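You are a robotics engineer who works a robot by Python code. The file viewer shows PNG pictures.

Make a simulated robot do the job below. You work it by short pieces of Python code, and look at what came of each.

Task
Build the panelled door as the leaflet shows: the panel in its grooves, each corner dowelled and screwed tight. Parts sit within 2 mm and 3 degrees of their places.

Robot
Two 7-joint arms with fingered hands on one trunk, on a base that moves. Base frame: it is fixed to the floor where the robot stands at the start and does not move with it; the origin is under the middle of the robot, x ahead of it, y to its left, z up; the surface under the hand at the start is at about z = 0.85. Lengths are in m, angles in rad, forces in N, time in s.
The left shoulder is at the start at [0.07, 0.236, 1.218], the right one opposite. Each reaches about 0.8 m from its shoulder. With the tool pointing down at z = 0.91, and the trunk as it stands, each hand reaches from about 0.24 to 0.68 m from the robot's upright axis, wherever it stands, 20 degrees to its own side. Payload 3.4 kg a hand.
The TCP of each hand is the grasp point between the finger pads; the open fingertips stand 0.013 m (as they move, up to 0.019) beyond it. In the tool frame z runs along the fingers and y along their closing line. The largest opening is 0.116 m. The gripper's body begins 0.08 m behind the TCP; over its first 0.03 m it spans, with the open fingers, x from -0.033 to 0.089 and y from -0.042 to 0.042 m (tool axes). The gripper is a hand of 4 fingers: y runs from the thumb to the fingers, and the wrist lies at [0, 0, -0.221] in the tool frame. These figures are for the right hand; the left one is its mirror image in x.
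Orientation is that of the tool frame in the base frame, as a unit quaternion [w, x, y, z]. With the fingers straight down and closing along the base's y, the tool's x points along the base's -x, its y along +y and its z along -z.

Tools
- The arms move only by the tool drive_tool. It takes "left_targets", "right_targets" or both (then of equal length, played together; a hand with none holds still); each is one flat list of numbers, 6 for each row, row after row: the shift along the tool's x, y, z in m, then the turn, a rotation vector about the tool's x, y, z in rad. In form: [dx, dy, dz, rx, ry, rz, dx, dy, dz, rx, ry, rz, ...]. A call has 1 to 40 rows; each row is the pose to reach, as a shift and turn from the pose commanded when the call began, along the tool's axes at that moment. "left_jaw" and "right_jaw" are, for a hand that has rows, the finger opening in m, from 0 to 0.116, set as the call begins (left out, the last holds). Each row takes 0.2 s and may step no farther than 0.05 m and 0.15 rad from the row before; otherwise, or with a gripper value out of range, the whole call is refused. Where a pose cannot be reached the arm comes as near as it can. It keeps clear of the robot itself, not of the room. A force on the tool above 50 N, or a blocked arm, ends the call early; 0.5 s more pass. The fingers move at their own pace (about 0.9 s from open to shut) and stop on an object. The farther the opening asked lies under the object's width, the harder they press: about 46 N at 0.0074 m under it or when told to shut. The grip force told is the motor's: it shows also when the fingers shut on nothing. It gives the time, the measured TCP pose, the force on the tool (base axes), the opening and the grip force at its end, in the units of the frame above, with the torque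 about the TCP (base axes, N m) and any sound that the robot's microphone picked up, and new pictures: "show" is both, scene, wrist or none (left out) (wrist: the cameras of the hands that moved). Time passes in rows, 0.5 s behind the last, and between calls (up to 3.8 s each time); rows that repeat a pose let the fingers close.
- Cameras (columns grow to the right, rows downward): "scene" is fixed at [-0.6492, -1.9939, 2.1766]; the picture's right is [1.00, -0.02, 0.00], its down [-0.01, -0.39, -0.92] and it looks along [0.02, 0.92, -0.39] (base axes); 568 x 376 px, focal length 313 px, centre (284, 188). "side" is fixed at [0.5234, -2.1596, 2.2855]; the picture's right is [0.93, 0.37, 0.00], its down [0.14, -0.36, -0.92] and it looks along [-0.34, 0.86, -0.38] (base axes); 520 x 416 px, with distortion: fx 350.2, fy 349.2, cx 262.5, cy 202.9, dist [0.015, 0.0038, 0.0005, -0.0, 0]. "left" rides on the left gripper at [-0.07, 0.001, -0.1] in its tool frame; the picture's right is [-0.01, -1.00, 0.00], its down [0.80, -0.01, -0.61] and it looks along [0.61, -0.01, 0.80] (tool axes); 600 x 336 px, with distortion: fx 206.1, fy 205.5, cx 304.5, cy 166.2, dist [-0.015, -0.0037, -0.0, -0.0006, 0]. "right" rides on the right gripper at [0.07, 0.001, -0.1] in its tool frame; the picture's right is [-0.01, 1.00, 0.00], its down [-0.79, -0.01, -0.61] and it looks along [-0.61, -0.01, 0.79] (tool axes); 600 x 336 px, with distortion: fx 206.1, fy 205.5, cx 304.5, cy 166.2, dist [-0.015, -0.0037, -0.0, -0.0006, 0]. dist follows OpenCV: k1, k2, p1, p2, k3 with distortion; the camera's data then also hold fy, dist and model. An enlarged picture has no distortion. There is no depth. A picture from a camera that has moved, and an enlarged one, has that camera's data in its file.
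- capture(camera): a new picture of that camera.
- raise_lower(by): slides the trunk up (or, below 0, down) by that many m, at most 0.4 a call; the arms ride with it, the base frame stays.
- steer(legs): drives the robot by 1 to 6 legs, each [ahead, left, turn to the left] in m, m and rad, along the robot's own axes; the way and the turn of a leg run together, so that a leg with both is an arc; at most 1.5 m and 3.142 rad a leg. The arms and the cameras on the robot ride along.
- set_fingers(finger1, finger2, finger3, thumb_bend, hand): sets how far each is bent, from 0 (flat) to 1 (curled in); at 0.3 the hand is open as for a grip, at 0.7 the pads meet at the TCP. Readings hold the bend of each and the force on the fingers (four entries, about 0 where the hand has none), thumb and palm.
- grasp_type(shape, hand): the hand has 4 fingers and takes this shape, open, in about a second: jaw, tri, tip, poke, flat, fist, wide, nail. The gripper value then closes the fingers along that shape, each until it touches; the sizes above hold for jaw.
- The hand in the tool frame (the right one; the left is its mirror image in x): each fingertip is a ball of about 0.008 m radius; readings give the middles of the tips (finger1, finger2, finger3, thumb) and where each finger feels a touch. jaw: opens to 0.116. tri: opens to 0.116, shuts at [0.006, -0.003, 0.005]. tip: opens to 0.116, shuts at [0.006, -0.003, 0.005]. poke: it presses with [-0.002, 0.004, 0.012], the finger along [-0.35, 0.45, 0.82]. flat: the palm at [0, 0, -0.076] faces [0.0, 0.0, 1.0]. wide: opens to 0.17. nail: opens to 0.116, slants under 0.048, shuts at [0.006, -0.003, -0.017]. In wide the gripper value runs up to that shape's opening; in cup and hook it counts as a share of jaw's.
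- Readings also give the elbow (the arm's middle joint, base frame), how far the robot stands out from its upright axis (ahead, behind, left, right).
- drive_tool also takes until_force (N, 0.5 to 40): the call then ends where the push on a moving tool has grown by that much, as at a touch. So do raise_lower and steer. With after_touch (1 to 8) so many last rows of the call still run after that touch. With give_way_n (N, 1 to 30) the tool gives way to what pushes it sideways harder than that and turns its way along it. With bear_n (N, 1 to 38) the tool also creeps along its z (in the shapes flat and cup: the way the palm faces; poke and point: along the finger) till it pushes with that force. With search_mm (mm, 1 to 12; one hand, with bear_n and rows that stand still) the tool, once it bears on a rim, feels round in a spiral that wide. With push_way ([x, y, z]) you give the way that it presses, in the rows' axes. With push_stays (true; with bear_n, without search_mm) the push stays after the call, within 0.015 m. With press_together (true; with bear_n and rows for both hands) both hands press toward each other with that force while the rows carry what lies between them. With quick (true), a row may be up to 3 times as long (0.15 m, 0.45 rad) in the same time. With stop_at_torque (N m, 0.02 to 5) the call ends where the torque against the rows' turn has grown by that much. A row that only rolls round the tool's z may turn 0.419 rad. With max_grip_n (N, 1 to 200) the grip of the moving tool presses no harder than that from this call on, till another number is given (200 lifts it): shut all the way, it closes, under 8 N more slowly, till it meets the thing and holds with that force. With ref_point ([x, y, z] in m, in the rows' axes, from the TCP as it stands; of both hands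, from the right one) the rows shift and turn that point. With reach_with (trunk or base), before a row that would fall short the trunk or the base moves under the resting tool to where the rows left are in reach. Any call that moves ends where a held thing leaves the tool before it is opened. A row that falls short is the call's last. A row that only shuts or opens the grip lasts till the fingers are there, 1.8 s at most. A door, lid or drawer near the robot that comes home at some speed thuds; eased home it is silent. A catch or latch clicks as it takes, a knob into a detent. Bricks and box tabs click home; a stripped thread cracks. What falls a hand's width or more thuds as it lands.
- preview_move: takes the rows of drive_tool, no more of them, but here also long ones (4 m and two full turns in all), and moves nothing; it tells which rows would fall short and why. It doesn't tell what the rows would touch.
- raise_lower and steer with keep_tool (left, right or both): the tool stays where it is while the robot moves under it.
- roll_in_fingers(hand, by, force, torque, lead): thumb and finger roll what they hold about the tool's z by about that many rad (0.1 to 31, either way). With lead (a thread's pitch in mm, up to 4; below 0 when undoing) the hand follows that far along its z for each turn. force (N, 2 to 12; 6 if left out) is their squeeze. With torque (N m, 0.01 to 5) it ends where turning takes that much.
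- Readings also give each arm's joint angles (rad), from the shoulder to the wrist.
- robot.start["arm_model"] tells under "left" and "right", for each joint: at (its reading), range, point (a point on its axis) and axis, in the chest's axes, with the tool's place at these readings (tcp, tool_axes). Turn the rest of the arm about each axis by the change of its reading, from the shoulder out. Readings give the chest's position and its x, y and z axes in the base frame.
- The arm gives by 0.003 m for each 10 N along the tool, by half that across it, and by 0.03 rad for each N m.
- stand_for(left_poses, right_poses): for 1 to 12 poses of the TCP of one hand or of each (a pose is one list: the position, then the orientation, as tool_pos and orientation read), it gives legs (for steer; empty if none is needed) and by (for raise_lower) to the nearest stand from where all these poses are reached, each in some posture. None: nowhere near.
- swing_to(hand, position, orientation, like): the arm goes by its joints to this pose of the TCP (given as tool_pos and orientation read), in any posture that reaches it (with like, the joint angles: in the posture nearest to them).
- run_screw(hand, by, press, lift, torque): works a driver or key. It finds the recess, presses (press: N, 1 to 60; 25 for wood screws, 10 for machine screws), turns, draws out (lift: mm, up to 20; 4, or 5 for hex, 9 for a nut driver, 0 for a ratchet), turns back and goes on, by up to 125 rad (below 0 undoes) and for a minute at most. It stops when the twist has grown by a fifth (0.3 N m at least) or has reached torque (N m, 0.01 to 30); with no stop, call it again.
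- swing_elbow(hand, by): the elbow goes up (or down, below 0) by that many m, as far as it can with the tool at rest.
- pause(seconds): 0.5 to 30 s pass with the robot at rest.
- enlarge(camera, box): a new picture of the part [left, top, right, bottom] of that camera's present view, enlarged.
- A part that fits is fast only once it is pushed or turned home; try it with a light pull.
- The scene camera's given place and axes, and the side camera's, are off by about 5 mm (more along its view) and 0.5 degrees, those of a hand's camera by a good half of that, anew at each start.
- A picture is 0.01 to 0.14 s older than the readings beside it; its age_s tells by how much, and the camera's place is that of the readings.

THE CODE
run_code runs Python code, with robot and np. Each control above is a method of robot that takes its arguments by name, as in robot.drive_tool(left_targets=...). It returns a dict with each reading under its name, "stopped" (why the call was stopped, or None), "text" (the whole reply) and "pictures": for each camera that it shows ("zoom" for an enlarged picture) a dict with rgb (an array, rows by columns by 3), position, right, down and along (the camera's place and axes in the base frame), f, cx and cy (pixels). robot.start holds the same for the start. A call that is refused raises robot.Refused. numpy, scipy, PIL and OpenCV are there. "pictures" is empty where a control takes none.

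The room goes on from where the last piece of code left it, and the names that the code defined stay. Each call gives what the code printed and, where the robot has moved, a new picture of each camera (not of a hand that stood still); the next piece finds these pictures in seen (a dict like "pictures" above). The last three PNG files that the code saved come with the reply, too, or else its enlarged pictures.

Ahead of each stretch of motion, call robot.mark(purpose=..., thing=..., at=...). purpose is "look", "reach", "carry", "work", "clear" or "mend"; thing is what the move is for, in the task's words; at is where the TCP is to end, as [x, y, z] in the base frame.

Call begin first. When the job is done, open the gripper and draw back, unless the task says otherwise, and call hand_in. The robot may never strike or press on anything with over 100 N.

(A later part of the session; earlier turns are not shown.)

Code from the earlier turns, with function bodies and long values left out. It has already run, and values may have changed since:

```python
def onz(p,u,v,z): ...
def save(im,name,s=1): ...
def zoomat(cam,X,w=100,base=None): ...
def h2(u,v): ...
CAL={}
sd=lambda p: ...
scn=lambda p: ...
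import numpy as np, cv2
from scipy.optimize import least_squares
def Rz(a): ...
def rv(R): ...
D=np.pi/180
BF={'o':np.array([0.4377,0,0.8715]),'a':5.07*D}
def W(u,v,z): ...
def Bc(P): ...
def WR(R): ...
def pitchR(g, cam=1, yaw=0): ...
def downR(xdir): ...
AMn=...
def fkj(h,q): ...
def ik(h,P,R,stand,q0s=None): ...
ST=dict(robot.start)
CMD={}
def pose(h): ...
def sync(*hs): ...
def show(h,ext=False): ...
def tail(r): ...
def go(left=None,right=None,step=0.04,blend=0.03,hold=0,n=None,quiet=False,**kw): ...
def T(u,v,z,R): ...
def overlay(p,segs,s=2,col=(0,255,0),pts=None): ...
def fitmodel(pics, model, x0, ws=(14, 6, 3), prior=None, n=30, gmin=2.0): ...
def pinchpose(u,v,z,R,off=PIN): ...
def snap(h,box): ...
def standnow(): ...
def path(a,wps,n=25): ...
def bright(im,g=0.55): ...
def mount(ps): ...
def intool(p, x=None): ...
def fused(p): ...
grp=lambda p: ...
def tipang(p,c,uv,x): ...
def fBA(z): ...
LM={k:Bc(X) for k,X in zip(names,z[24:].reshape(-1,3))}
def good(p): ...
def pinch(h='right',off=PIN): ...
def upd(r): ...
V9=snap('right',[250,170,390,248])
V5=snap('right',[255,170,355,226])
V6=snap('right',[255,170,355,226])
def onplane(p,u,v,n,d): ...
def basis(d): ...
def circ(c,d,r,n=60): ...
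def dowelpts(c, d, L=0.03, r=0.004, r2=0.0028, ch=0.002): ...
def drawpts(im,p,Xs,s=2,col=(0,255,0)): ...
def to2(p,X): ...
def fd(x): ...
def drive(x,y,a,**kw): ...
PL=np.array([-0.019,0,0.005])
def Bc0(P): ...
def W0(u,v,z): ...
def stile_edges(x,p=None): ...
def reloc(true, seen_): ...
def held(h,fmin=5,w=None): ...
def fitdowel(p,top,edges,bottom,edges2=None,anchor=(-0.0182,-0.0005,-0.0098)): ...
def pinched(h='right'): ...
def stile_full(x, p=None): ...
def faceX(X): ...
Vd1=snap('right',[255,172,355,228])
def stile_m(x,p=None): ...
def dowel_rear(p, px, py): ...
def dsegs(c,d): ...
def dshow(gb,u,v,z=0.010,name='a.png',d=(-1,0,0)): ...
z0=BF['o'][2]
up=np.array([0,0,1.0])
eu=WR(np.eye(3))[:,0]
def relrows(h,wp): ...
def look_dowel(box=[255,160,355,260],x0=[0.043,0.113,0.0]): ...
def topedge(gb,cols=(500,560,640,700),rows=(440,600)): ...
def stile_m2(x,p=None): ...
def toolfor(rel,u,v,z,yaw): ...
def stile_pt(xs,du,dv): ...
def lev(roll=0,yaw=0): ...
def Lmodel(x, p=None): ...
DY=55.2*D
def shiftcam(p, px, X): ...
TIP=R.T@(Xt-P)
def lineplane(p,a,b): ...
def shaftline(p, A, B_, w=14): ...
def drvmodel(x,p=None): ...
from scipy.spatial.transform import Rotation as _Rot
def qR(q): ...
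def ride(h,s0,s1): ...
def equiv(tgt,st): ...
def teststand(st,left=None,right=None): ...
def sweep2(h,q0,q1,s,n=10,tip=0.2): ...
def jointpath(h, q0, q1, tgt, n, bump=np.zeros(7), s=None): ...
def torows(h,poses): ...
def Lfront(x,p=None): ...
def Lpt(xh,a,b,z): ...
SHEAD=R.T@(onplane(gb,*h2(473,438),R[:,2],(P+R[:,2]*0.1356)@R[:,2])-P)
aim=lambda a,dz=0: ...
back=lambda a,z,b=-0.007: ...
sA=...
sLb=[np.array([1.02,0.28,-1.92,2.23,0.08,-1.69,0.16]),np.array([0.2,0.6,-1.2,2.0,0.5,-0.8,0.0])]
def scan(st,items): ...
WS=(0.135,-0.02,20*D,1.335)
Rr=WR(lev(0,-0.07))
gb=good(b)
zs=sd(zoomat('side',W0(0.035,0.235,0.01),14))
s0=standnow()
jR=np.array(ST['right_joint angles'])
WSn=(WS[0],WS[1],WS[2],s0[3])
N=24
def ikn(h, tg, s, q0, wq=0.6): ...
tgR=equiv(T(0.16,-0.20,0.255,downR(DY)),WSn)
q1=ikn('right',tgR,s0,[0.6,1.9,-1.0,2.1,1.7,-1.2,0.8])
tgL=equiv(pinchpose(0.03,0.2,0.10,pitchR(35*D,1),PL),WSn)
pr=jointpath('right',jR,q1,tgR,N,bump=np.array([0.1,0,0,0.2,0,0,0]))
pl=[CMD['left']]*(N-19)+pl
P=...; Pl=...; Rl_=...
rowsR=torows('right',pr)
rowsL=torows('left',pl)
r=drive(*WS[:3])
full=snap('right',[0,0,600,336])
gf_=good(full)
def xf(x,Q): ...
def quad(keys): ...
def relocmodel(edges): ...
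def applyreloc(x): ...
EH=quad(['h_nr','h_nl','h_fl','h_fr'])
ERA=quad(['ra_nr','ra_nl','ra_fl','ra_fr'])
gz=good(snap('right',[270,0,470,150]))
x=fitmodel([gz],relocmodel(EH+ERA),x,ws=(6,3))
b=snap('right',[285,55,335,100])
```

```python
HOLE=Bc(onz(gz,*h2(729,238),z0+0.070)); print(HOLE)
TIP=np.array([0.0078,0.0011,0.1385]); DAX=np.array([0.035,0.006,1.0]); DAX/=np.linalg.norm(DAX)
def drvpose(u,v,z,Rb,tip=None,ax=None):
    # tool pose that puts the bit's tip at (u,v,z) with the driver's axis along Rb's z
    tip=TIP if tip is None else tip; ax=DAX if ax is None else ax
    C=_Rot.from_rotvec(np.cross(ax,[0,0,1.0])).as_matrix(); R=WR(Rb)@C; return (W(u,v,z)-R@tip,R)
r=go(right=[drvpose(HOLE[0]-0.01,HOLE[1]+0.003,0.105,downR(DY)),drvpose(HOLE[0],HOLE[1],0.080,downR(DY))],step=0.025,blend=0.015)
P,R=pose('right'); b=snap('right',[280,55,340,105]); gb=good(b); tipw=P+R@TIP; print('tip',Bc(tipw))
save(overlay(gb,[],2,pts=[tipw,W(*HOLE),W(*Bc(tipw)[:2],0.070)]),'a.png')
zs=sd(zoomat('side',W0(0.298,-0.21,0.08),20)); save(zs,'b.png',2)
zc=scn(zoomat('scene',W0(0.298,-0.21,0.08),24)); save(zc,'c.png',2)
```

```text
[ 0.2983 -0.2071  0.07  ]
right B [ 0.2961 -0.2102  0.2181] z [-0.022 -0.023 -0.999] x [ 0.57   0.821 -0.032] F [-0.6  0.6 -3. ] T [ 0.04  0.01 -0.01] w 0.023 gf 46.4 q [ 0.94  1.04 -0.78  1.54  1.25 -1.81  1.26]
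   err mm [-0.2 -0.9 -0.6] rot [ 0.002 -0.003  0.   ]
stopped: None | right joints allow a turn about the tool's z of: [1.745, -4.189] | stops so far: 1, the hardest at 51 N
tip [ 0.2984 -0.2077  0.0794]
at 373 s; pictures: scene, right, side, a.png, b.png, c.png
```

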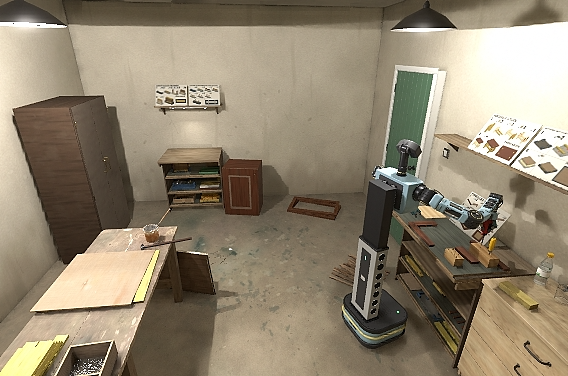

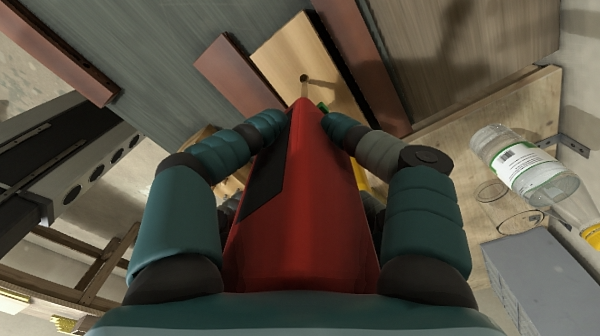

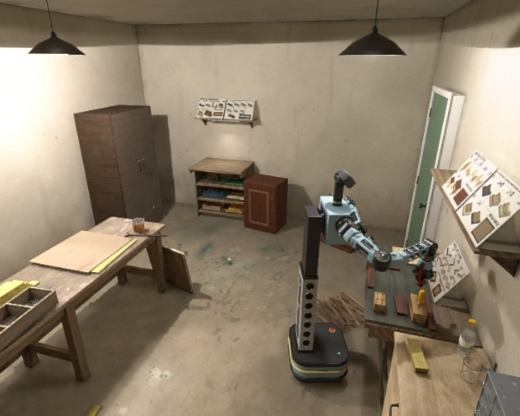

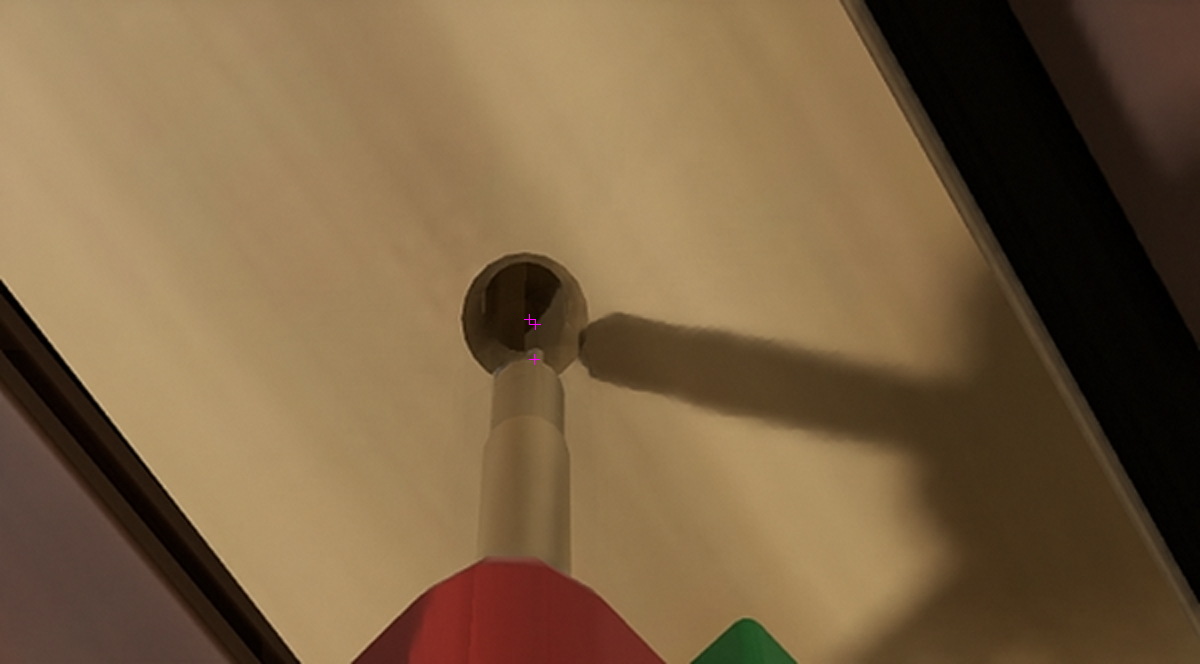

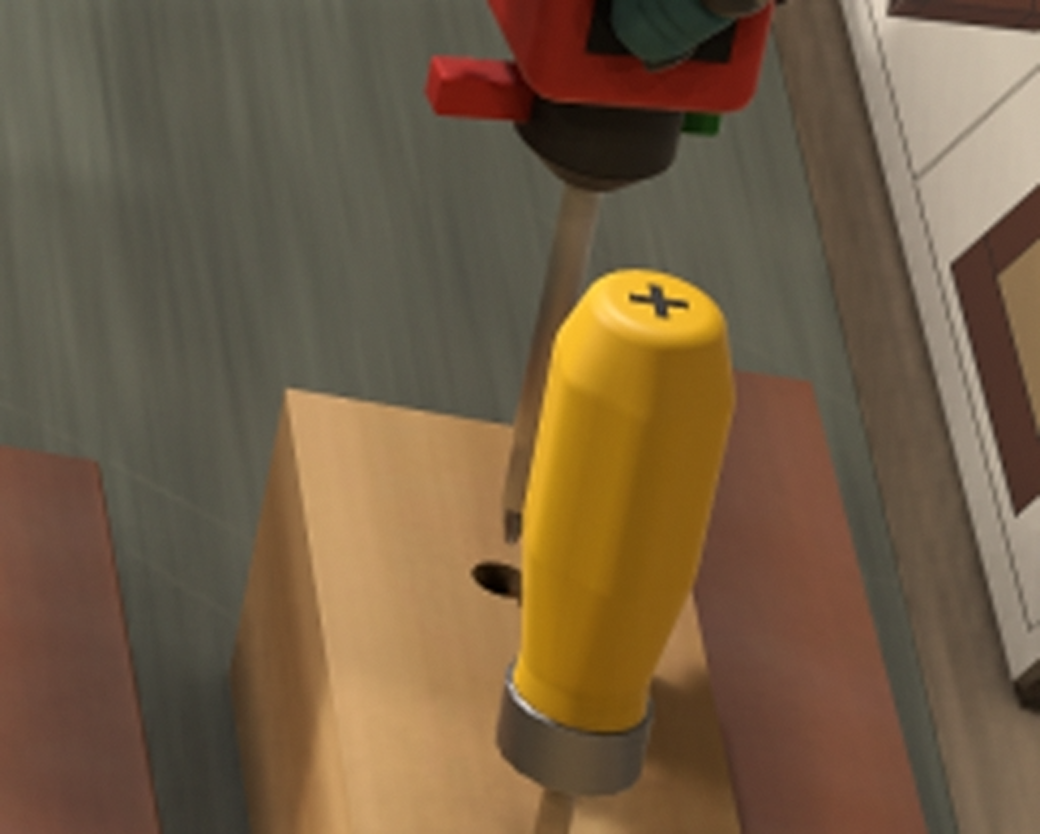

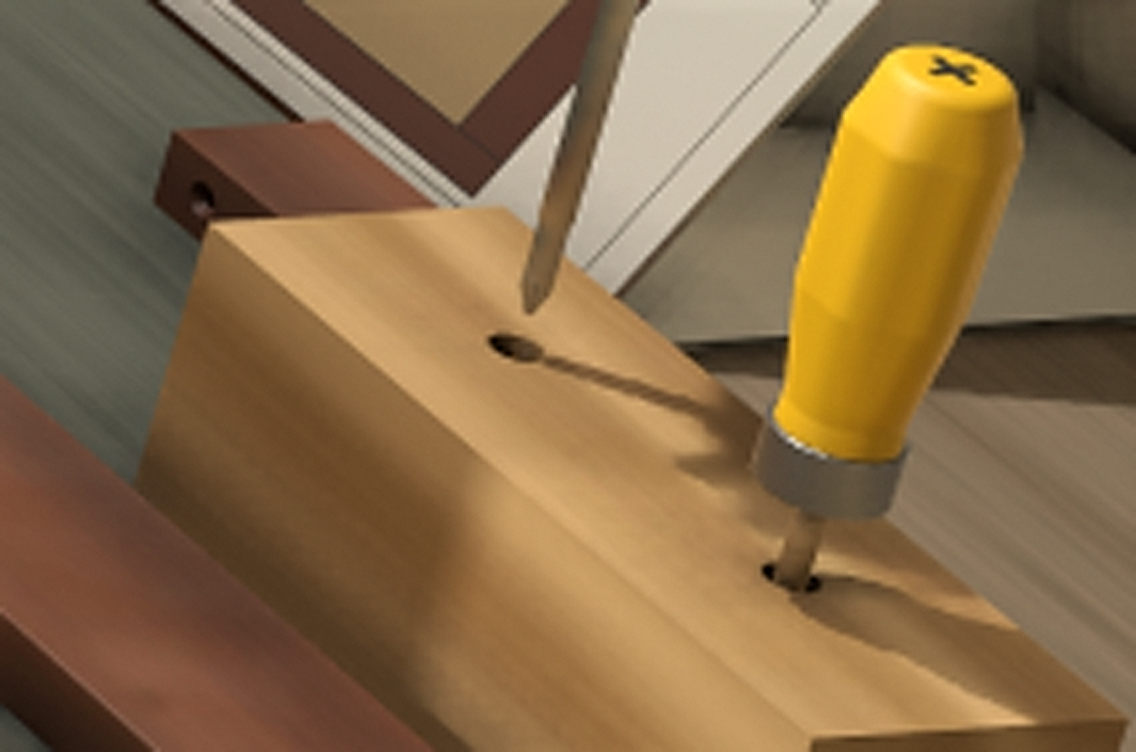

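```python
sync('right')
r=upd(robot.drive_tool(right_targets=relrows('right',[(-0.0004,0.0006,-0.005*(i+1)) for i in range(16)]),until_force=8)); sync('right'); show('right',1); print(tail(r))
zc=scn(zoomat('scene',W0(0.298,-0.22,0.12),50)); save(zc,'c.png',2)
```

```text
right B [ 0.2965 -0.2113  0.1987] z [-0.03  -0.025 -0.999] x [ 0.57   0.821 -0.038] F [-1.3 -0.6 -4. ] T [0.03 0.01 0.  ] w 0.0231 gf 45.6 q [ 0.9   1.03 -0.79  1.52  1.23 -1.77  1.25]
   tips [[0.0185, 0.0166, 0.0033], [-0.0191, 0.0155, 0.0036], [-0.019, -0.0164, 0.0034], [0.0207, -0.0147, 0.002]] bend [0.64, 0.66, 0.65, 0.62] ff [59.3, 61.0, 56.0, 0.0, 59.6, 3.0]
right joints allow a turn about the tool's z of: [1.92, -4.189] | stops so far: 1, the hardest at 51 N | stopped in row 7 (right hand): the force on the tool changed by as much as was asked; the commanded pose now lies on the row's line, as far along as the tool got
at 374 s; pictures: scene, right, side, c.png
```

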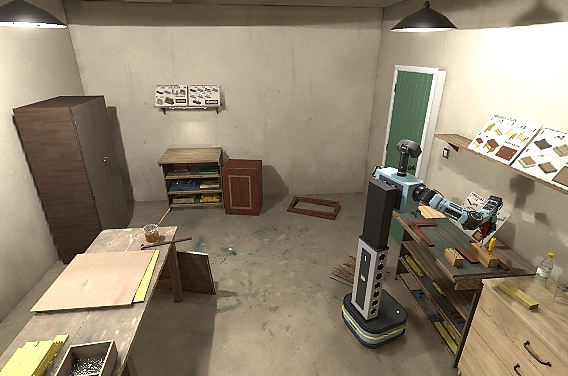

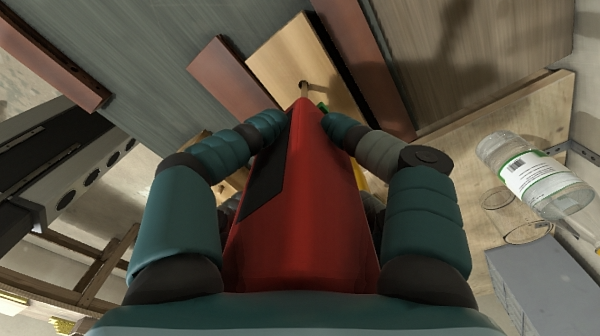

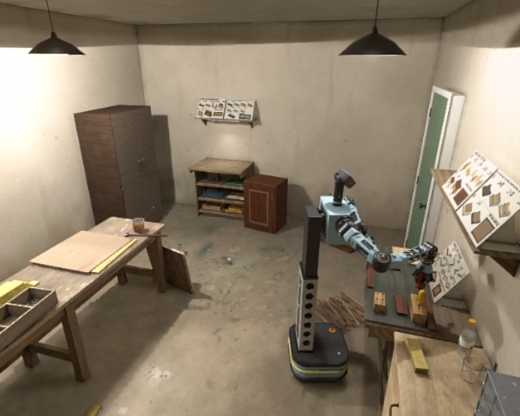

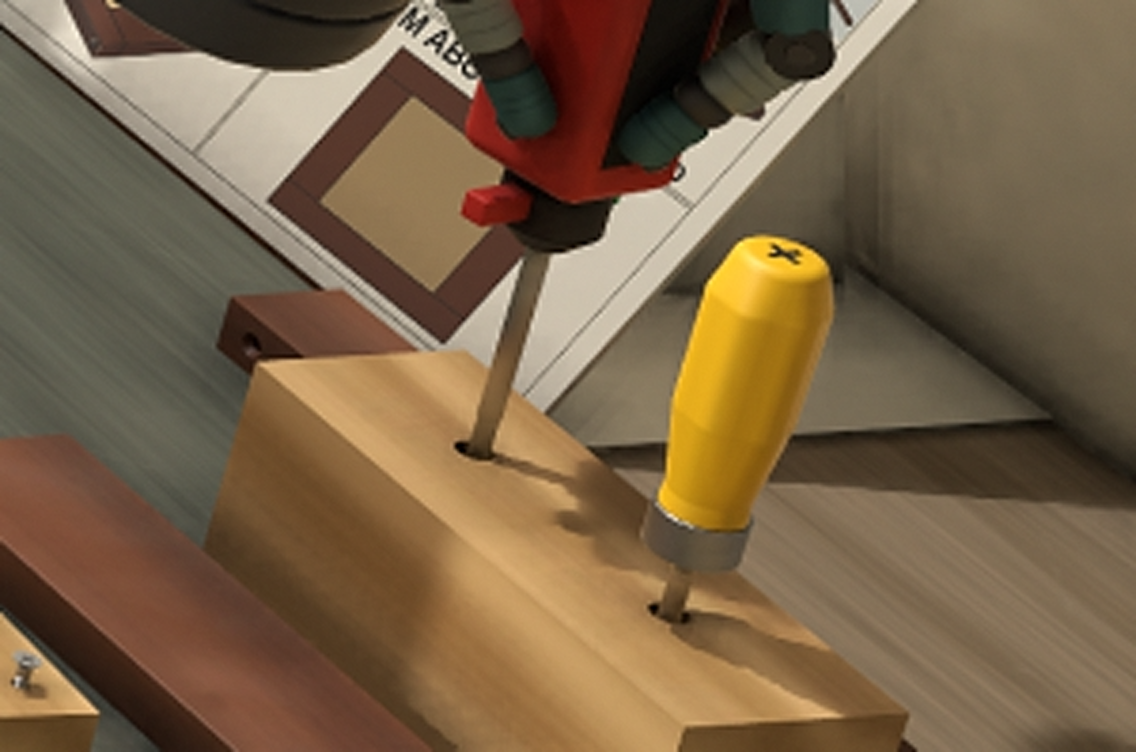

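```python
P,R=pose('right'); b=snap('right',[280,60,340,110]); gb=good(b); tipw=P+R@TIP; print('tip',Bc(tipw))
axw=R@DAX; atmouth=tipw+axw*((z0+0.070-tipw[2])/axw[2]); print('shaft at mouth',Bc(atmouth))
save(overlay(gb,[],2,pts=[atmouth,W(*HOLE)]),'a.png')
zs=sd(zoomat('side',W0(0.298,-0.21,0.08),14)); save(zs,'b.png',2)
zc=scn(zoomat('scene',W0(0.298,-0.21,0.08),16)); save(zc,'c.png',2)
```

```text
tip [ 0.2977 -0.209   0.06  ]
shaft at mouth [ 0.2977 -0.209   0.07  ]
at 374 s; pictures: a.png, b.png, c.png
```

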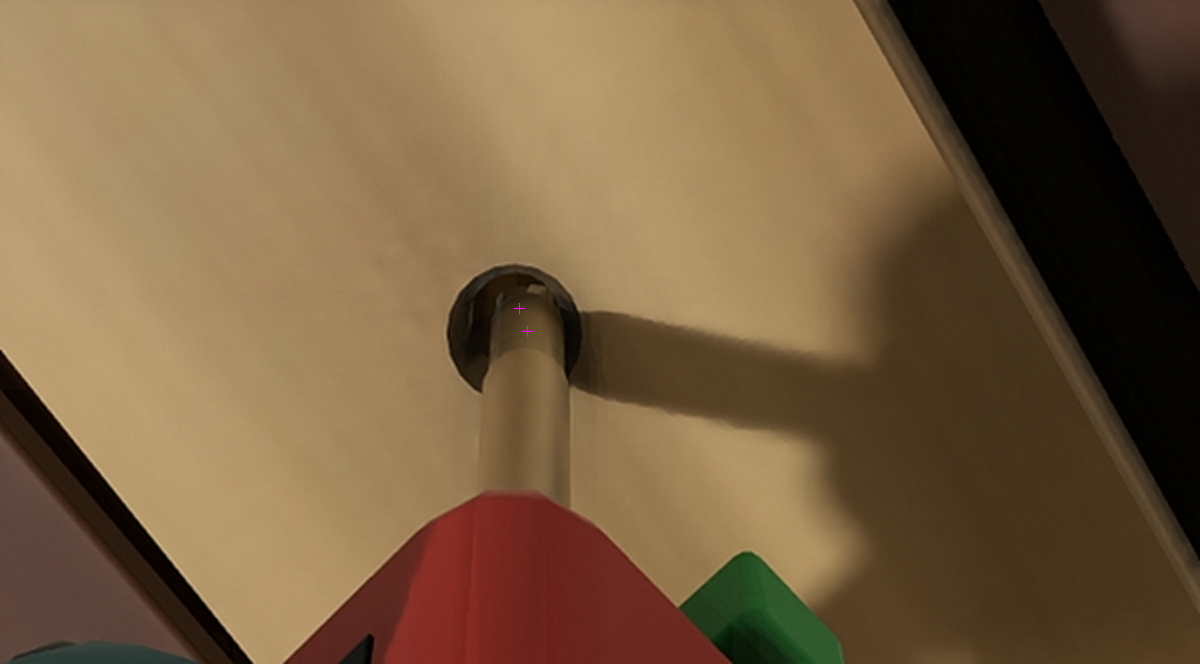

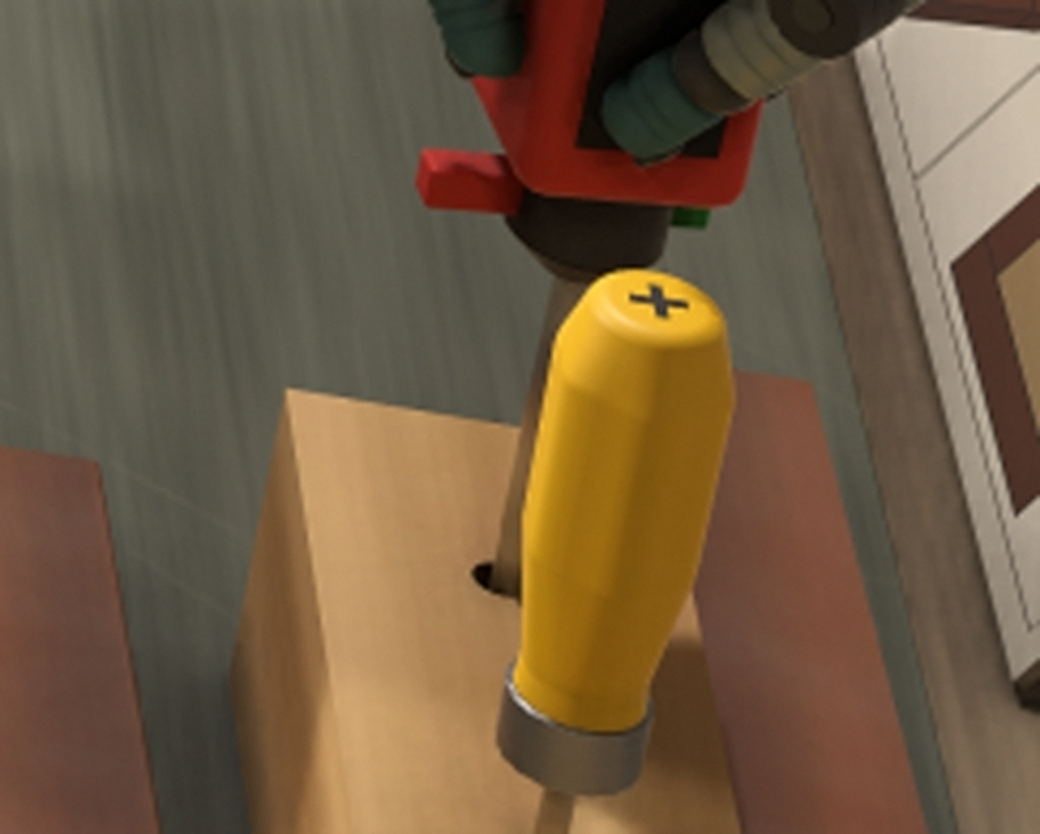

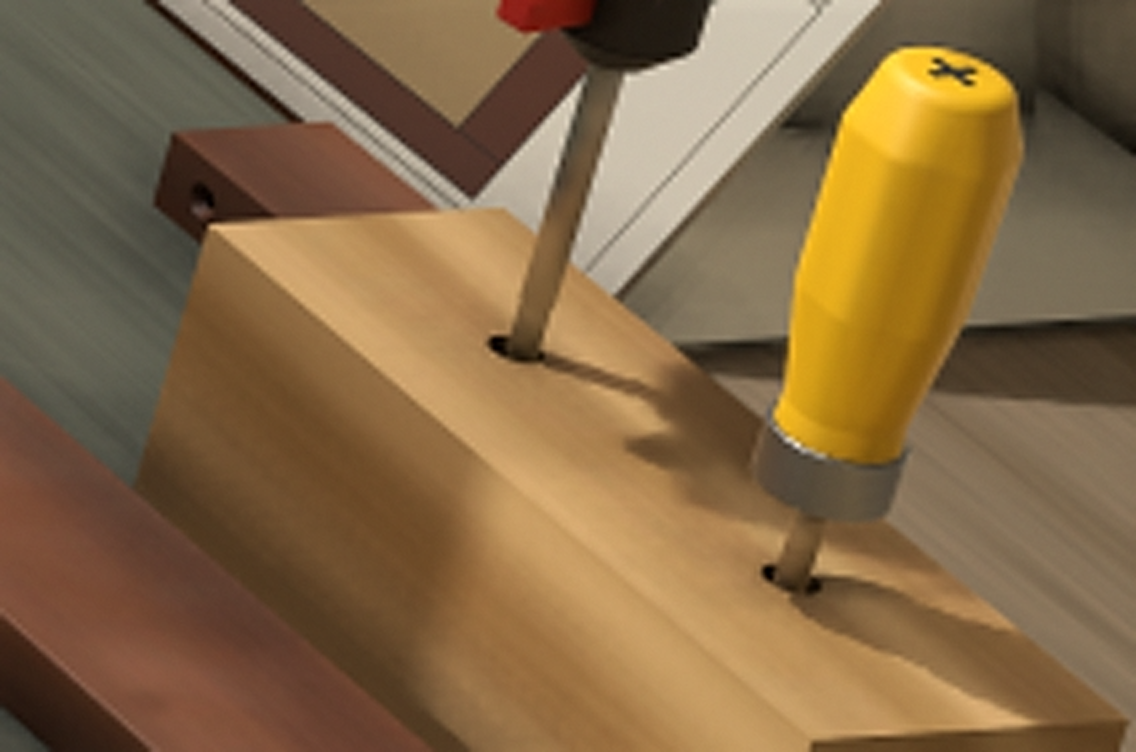

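```python
r=upd(robot.drive_tool(right_targets=relrows('right',[(-0.0018,0.0008,0.0)]+[(-0.0018,0.0008,-0.005*(i+1)) for i in range(12)]),until_force=9)); sync('right'); show('right',1); print(tail(r))
zc=scn(zoomat('scene',W0(0.298,-0.22,0.12),50)); save(zc,'c.png',2)
```

```text
right B [ 0.2939 -0.2091  0.144 ] z [-0.023 -0.026 -0.999] x [ 0.569  0.822 -0.035] F [ 1.1  0.1 -1. ] T [ 0.05 -0.07 -0.01] w 0.0231 gf 45.9 q [ 0.81  1.01 -0.81  1.5   1.18 -1.65  1.24]
   tips [[0.0185, 0.0166, 0.0033], [-0.0191, 0.0155, 0.0036], [-0.019, -0.0164, 0.0034], [0.0207, -0.0147, 0.002]] bend [0.64, 0.66, 0.65, 0.62] ff [59.8, 61.4, 55.8, 0.0, 60.5, 3.0]
right joints allow a turn about the tool's z of: [2.094, -4.189] | stops so far: 1, the hardest at 51 N | stopped in row 13 (right hand): the force on the tool changed by as much as was asked; the commanded pose now lies on the row's line, as far along as the tool got
at 378 s; pictures: scene, right, side, c.png
```

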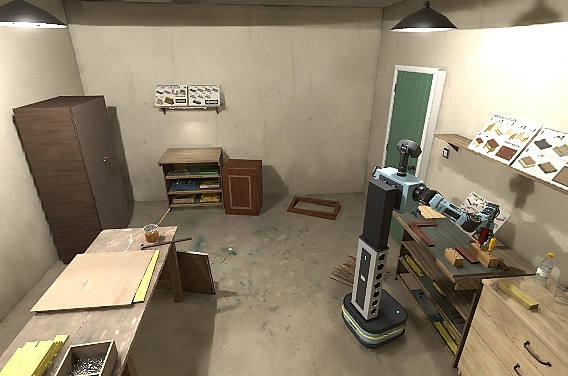

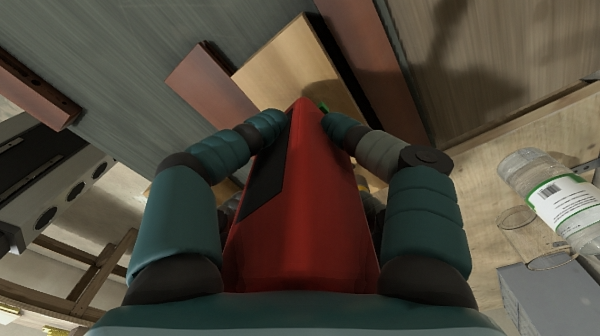

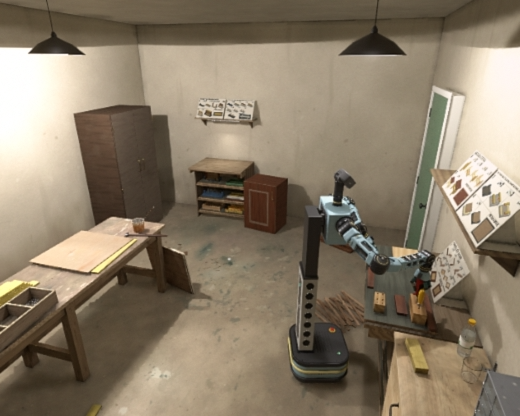

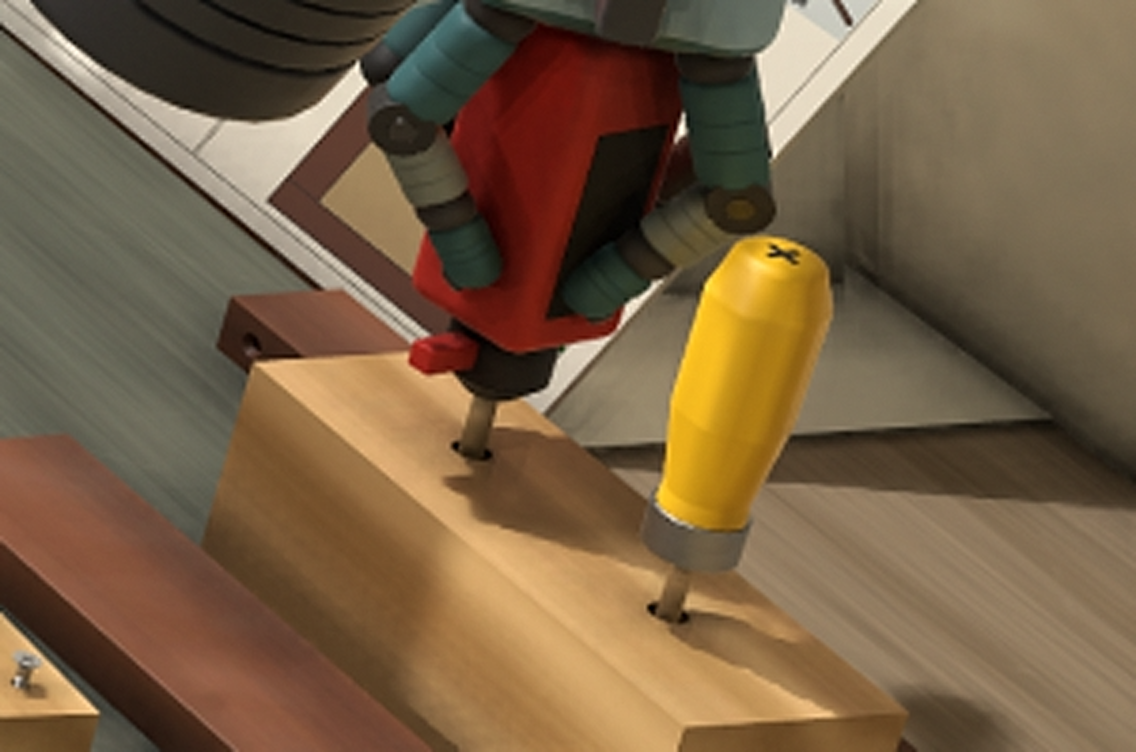

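```python
import inspect
show('right',1); show('left',1)
```

```text
right B [ 0.2939 -0.2091  0.144 ] z [-0.023 -0.026 -0.999] x [ 0.569  0.822 -0.035] F [ 1.1  0.1 -1. ] T [ 0.05 -0.07 -0.01] w 0.0231 gf 45.9 q [ 0.81  1.01 -0.81  1.5   1.18 -1.65  1.24]
   tips [[0.0185, 0.0166, 0.0033], [-0.0191, 0.0155, 0.0036], [-0.019, -0.0164, 0.0034], [0.0207, -0.0147, 0.002]] bend [0.64, 0.66, 0.65, 0.62] ff [59.8, 61.4, 55.8, 0.0, 60.5, 3.0]
left B [0.0394 0.2228 0.1157] z [ 0.573  0.033 -0.819] x [0.818 0.049 0.574] F [ 0.2  0.2 -0.3] T [-0.02  0.   -0.03] w 0.03 gf 0.0 q [ 1.09  0.88 -1.8   2.38  0.29 -1.3  -0.09]
   tips [[-0.02, 0.0227, 0.005], [0.0186, 0.0218, 0.0041], [0.0188, -0.0234, 0.0051], [-0.0196, -0.0232, 0.0053]] bend [0.59, 0.6, 0.6, 0.6] ff [0.0, 0.0, 0.0, 0.0, 0.0, 0.0]
at 378 s; pictures: none, as the robot has not moved
```

```python
a=zoomat('side',W(0.15,0,0),110); b=zoomat('scene',W(0.15,0,0),110); c=snap('left',[0,0,600,336])
save(a,'a.png');save(b,'b.png');save(bright(c),'c.png')
print(a['rgb'].shape,c['rgb'].shape)
```

```text
(417, 520, 3) (332, 600, 3)
at 378 s; pictures: a.png, b.png, c.png
```

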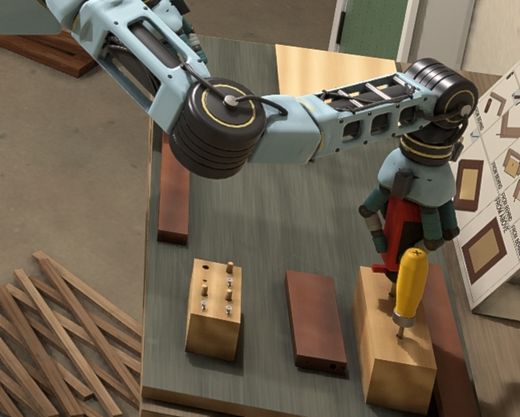

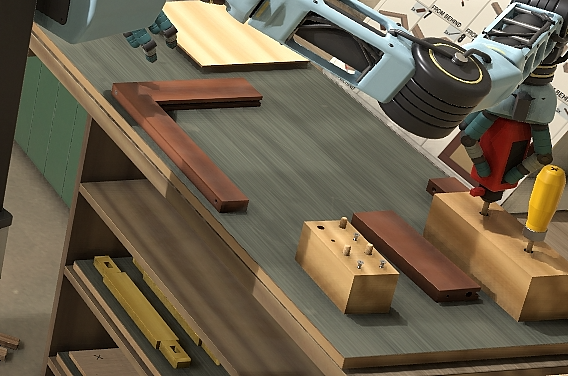

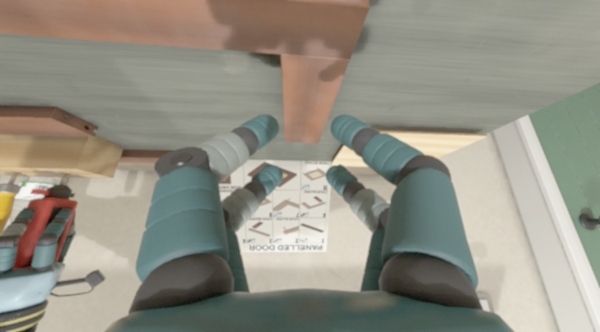

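```python
import linecache
ks=[k for k in linecache.cache if not k.startswith('/usr') and 'site-packages' not in k]
CELLS={k:''.join(linecache.cache[k][2]) for k in ks if len(linecache.cache[k])>2}
save(bright(V9,0.7),'a.png',2); save(np.hstack([bright(V5,0.7),bright(V6,0.7)]),'b.png'); save(bright(Vd1,0.7),'c.png',2)
print(V9['tips'],V5['tips'],V6['tips'],Vd1['tips'])
```

```text
[[ 0.0192  0.0165 -0.0164]
 [-0.0191  0.0163 -0.0166]
 [-0.0185 -0.0161 -0.017 ]
 [ 0.0186 -0.018  -0.0171]] [[ 0.0192  0.0165 -0.0164]
 [-0.0191  0.0163 -0.0166]
 [-0.0185 -0.0161 -0.017 ]
 [ 0.0186 -0.018  -0.0171]] [[ 0.019   0.0069 -0.0187]
 [-0.019   0.0068 -0.0164]
 [-0.0183 -0.0073 -0.0173]
 [ 0.0191 -0.0061 -0.018 ]] [[ 0.0192  0.0061 -0.0195]
 [-0.0188  0.0066 -0.0178]
 [-0.0189 -0.0068 -0.0183]
 [ 0.0184 -0.0047 -0.0189]]
at 378 s; pictures: a.png, b.png, c.png
```

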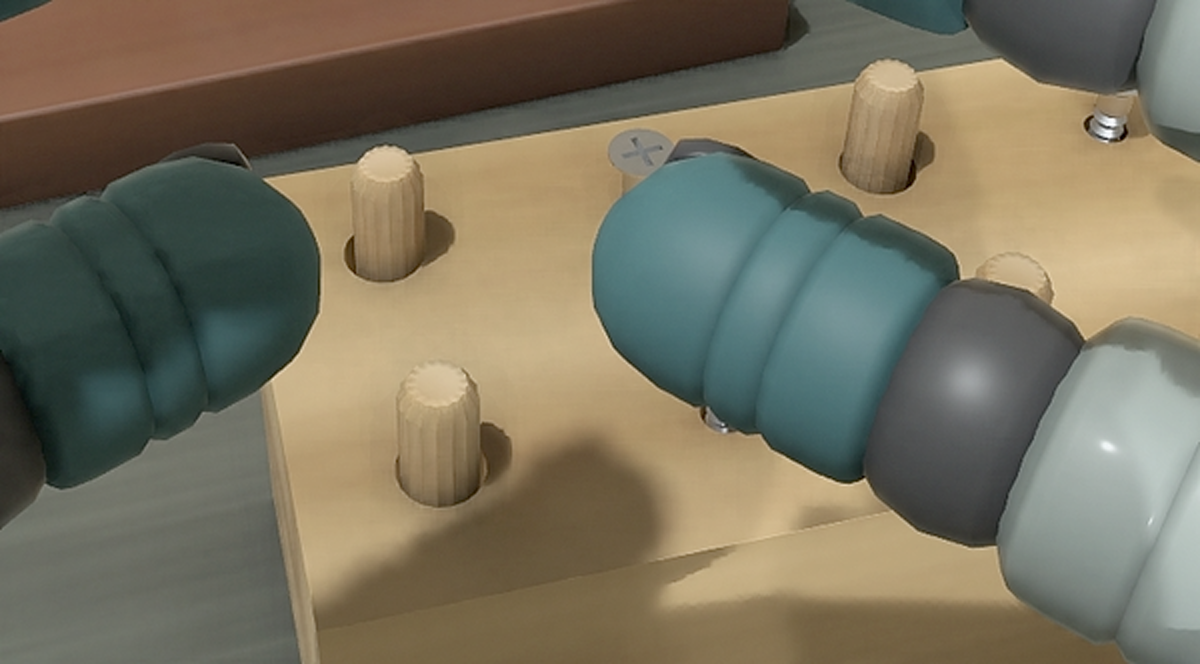

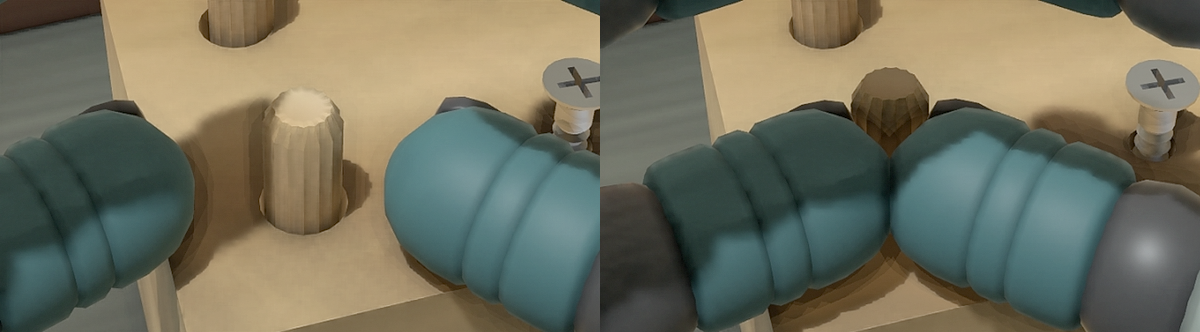

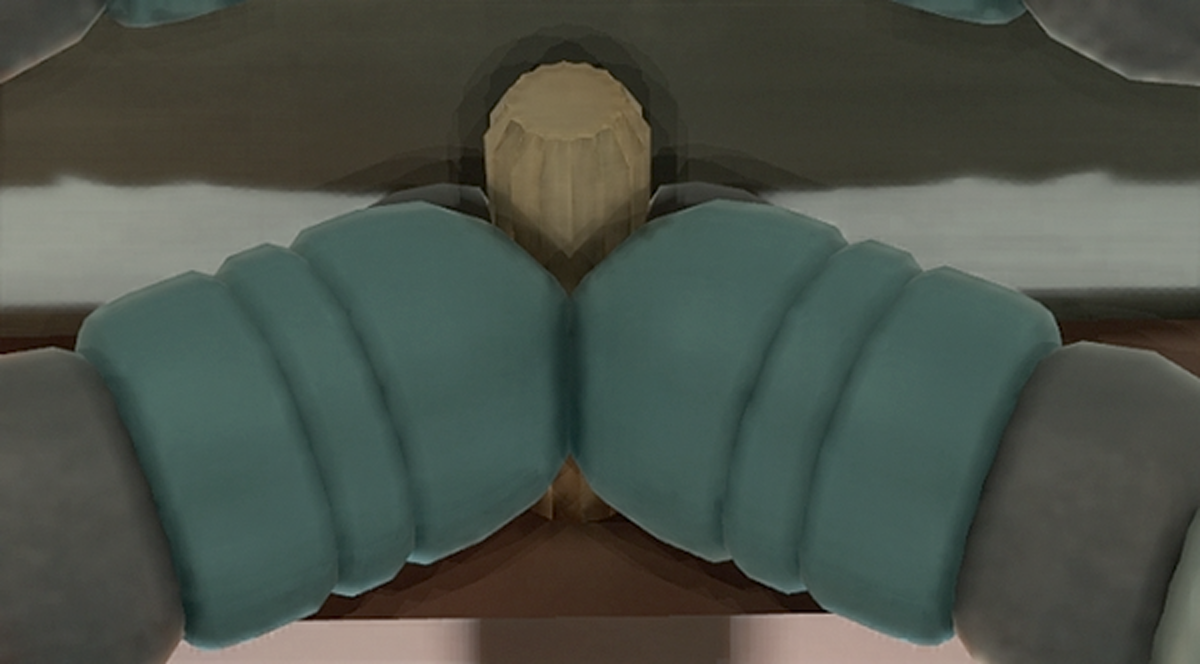

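```python
gl=good(c)
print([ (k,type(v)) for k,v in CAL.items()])
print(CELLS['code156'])
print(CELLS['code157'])
```

```text
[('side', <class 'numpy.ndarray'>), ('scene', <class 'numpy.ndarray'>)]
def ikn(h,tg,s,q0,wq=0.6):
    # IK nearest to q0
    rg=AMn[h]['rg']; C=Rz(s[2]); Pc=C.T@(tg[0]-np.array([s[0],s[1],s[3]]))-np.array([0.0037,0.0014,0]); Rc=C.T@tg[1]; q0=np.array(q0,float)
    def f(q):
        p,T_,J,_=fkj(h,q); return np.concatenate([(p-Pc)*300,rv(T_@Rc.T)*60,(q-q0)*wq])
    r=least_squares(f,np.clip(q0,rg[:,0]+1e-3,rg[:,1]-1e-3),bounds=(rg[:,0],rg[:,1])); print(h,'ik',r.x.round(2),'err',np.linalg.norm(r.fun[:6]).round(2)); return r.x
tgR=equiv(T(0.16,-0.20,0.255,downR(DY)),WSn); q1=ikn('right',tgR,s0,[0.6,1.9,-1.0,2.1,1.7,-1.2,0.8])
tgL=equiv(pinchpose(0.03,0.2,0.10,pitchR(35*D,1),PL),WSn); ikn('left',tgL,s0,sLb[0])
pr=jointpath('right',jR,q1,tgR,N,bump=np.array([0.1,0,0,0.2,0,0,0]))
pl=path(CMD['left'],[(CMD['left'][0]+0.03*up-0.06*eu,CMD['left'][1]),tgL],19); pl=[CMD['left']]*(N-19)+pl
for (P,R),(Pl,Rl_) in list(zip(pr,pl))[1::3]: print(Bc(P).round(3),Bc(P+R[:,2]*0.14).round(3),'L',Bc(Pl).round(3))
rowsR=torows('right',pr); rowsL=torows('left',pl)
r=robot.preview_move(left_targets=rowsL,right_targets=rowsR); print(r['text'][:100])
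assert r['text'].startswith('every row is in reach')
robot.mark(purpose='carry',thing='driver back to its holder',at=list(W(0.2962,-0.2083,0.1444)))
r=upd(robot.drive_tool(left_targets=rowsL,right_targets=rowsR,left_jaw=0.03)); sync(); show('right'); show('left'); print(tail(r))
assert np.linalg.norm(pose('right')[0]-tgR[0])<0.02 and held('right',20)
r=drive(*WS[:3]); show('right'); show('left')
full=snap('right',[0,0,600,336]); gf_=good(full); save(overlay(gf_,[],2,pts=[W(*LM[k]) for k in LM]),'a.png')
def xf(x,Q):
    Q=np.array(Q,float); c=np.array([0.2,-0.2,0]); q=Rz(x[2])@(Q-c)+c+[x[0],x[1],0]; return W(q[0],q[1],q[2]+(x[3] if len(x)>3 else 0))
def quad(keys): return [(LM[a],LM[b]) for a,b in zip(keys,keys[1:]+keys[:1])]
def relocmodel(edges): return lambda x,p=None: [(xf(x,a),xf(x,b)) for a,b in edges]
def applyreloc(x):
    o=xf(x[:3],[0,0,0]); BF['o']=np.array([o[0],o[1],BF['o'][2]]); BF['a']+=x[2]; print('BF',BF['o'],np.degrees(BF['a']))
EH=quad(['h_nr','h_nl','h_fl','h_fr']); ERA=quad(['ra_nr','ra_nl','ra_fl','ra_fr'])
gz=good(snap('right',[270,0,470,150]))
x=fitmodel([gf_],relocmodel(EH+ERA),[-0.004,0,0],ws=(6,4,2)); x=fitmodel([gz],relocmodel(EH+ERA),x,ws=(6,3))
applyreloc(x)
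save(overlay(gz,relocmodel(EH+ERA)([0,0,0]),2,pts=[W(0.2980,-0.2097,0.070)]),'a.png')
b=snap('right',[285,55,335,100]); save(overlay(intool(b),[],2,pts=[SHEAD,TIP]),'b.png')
at 378 s; pictures: none, as the robot has not moved
```

```python
def Ltop(x,p=None,railA=False):
    # origin: left screw hole on the outer face
    R_=WR(Rz(x[2])); c_=W(x[0],x[1],x[3] if len(x)>3 else 0); f=lambda a,b,z: c_+R_@np.array([a,b,z])
    S=[(f(0,0.0145,0.02),f(0,-0.3255,0.02)),(f(0.04,-0.05,0.02),f(0.04,-0.3255,0.02)),(f(0,0.0145,0.02),f(0.22,0.0145,0.02)),(f(0.045,-0.0455,0.02),f(0.22,-0.0455,0.02)),(f(0.22,0.0145,0.02),f(0.22,-0.0455,0.02)),(f(0,-0.3255,0.02),f(0.04,-0.3255,0.02))]
    return S
x0=[0.013,0.24,-0.05]
save(overlay(gl,Ltop(x0),2),'a.png')
sa=sd(a); sb=scn(b)
save(overlay(sb,Ltop(x0)+[(W(*p),W(*q)) for p,q in EH+ERA],2),'b.png')
save(overlay(sa,Ltop(x0)+[(W(*p),W(*q)) for p,q in EH+ERA],2),'c.png')
```

```text
at 378 s; pictures: a.png, b.png, c.png
```

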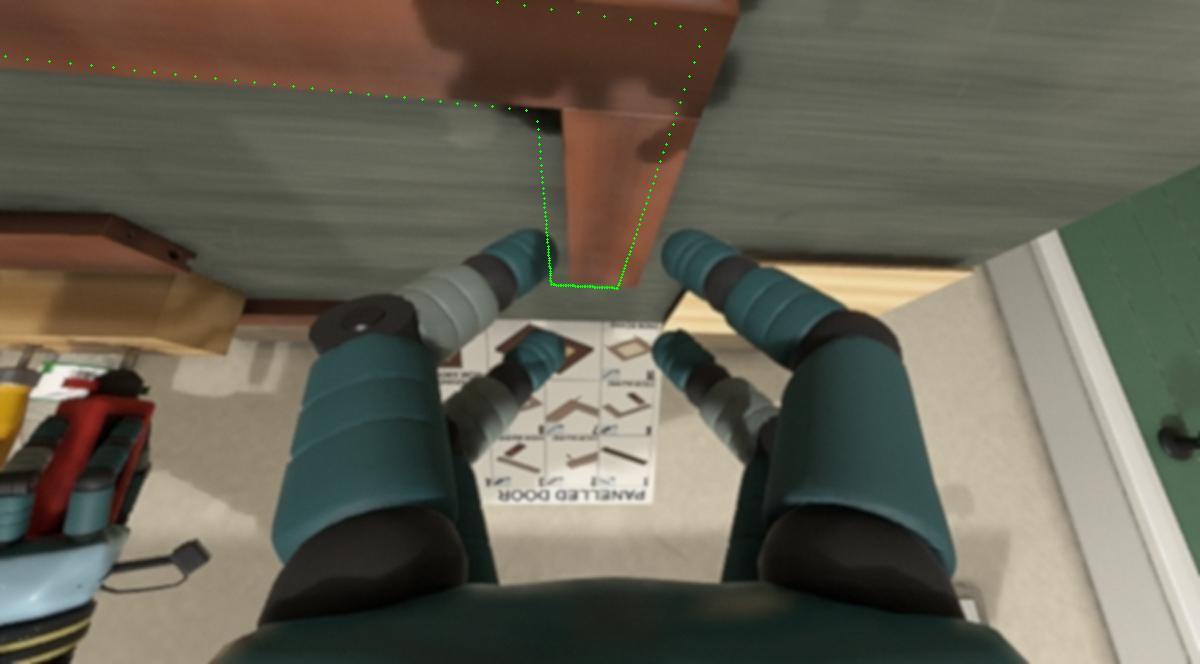

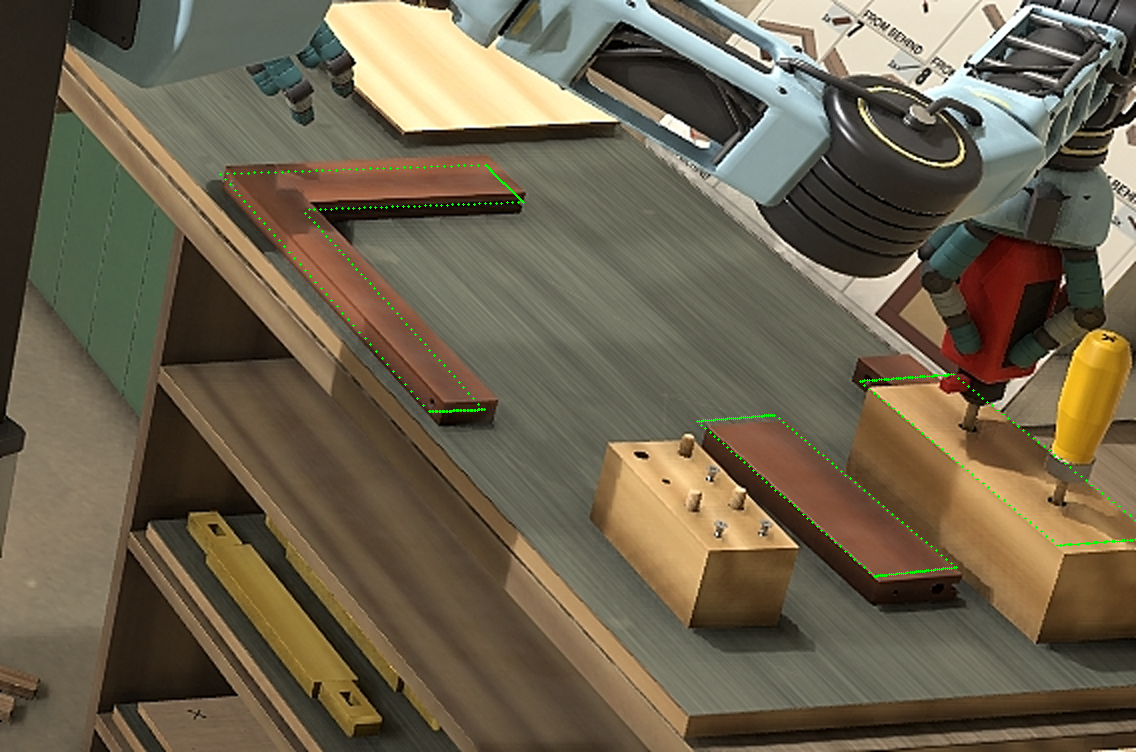

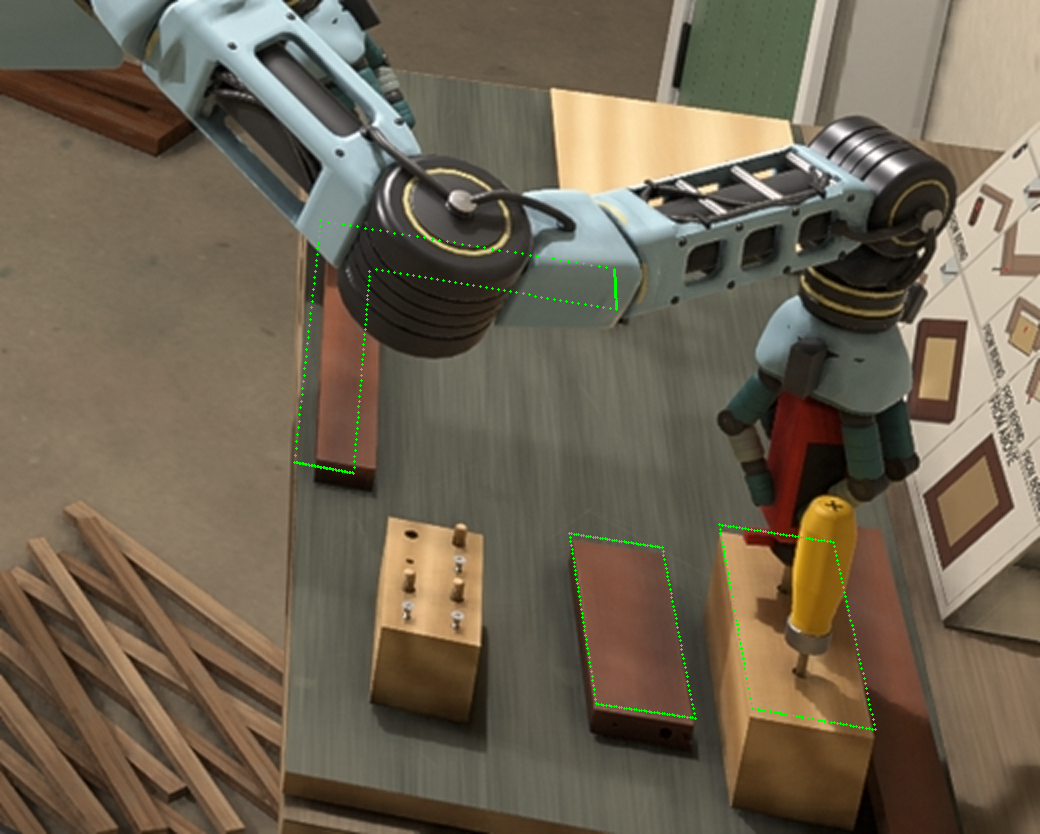

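```python
def Lsegs(x,parts='A'):
    R_=Rz(x[2]); c_=np.array([x[0],x[1],x[3] if len(x)>3 else 0]); f=lambda a,b,z: c_+R_@np.array([a,b,z])
    return [(f(0,0.0145,0.02),f(0,-0.3255,0.02)),(f(0.04,-0.06,0.02),f(0.04,-0.3255,0.02)),(f(0,0.0145,0.02),f(0.22,0.0145,0.02)),(f(0.045,-0.0455,0.02),f(0.22,-0.0455,0.02)),(f(0.22,0.0145,0.02),f(0.22,-0.0455,0.02)),(f(0,-0.3255,0.02),f(0.04,-0.3255,0.02))]
def inW(S,fixed=False): 
    F=W0 if fixed else W
    return [(F(*p),F(*q)) for p,q in S]
xl=fitmodel([gl],lambda x,p=None: inW([Lsegs(x)[i] for i in (1,2,3,4)]),[0.013,0.253,-0.02],ws=(10,6,3,2))
save(overlay(gl,inW(Lsegs(xl)),2),'a.png')
xs_=fitmodel([sa,sb],lambda x,p=None: inW(Lsegs(x) if p is sb else [Lsegs(x)[i] for i in (5,)]+[(Lsegs(x)[i][0]*0.45+Lsegs(x)[i][1]*0.55,Lsegs(x)[i][1]) for i in (0,1)],True),xl,ws=(6,3,2))
save(overlay(sb,inW(Lsegs(xs_)+EH+ERA,True),2),'b.png')
save(overlay(sa,inW(Lsegs(xs_)+EH+ERA,True),2),'c.png')
```

```text
fit [ 0.0094  0.2497 -0.016 ] n 105 inl 105 med 0.15
fit [ 0.0166  0.2544 -0.0189] n 231 inl 173 med 0.33
at 378 s; pictures: a.png, b.png, c.png
```

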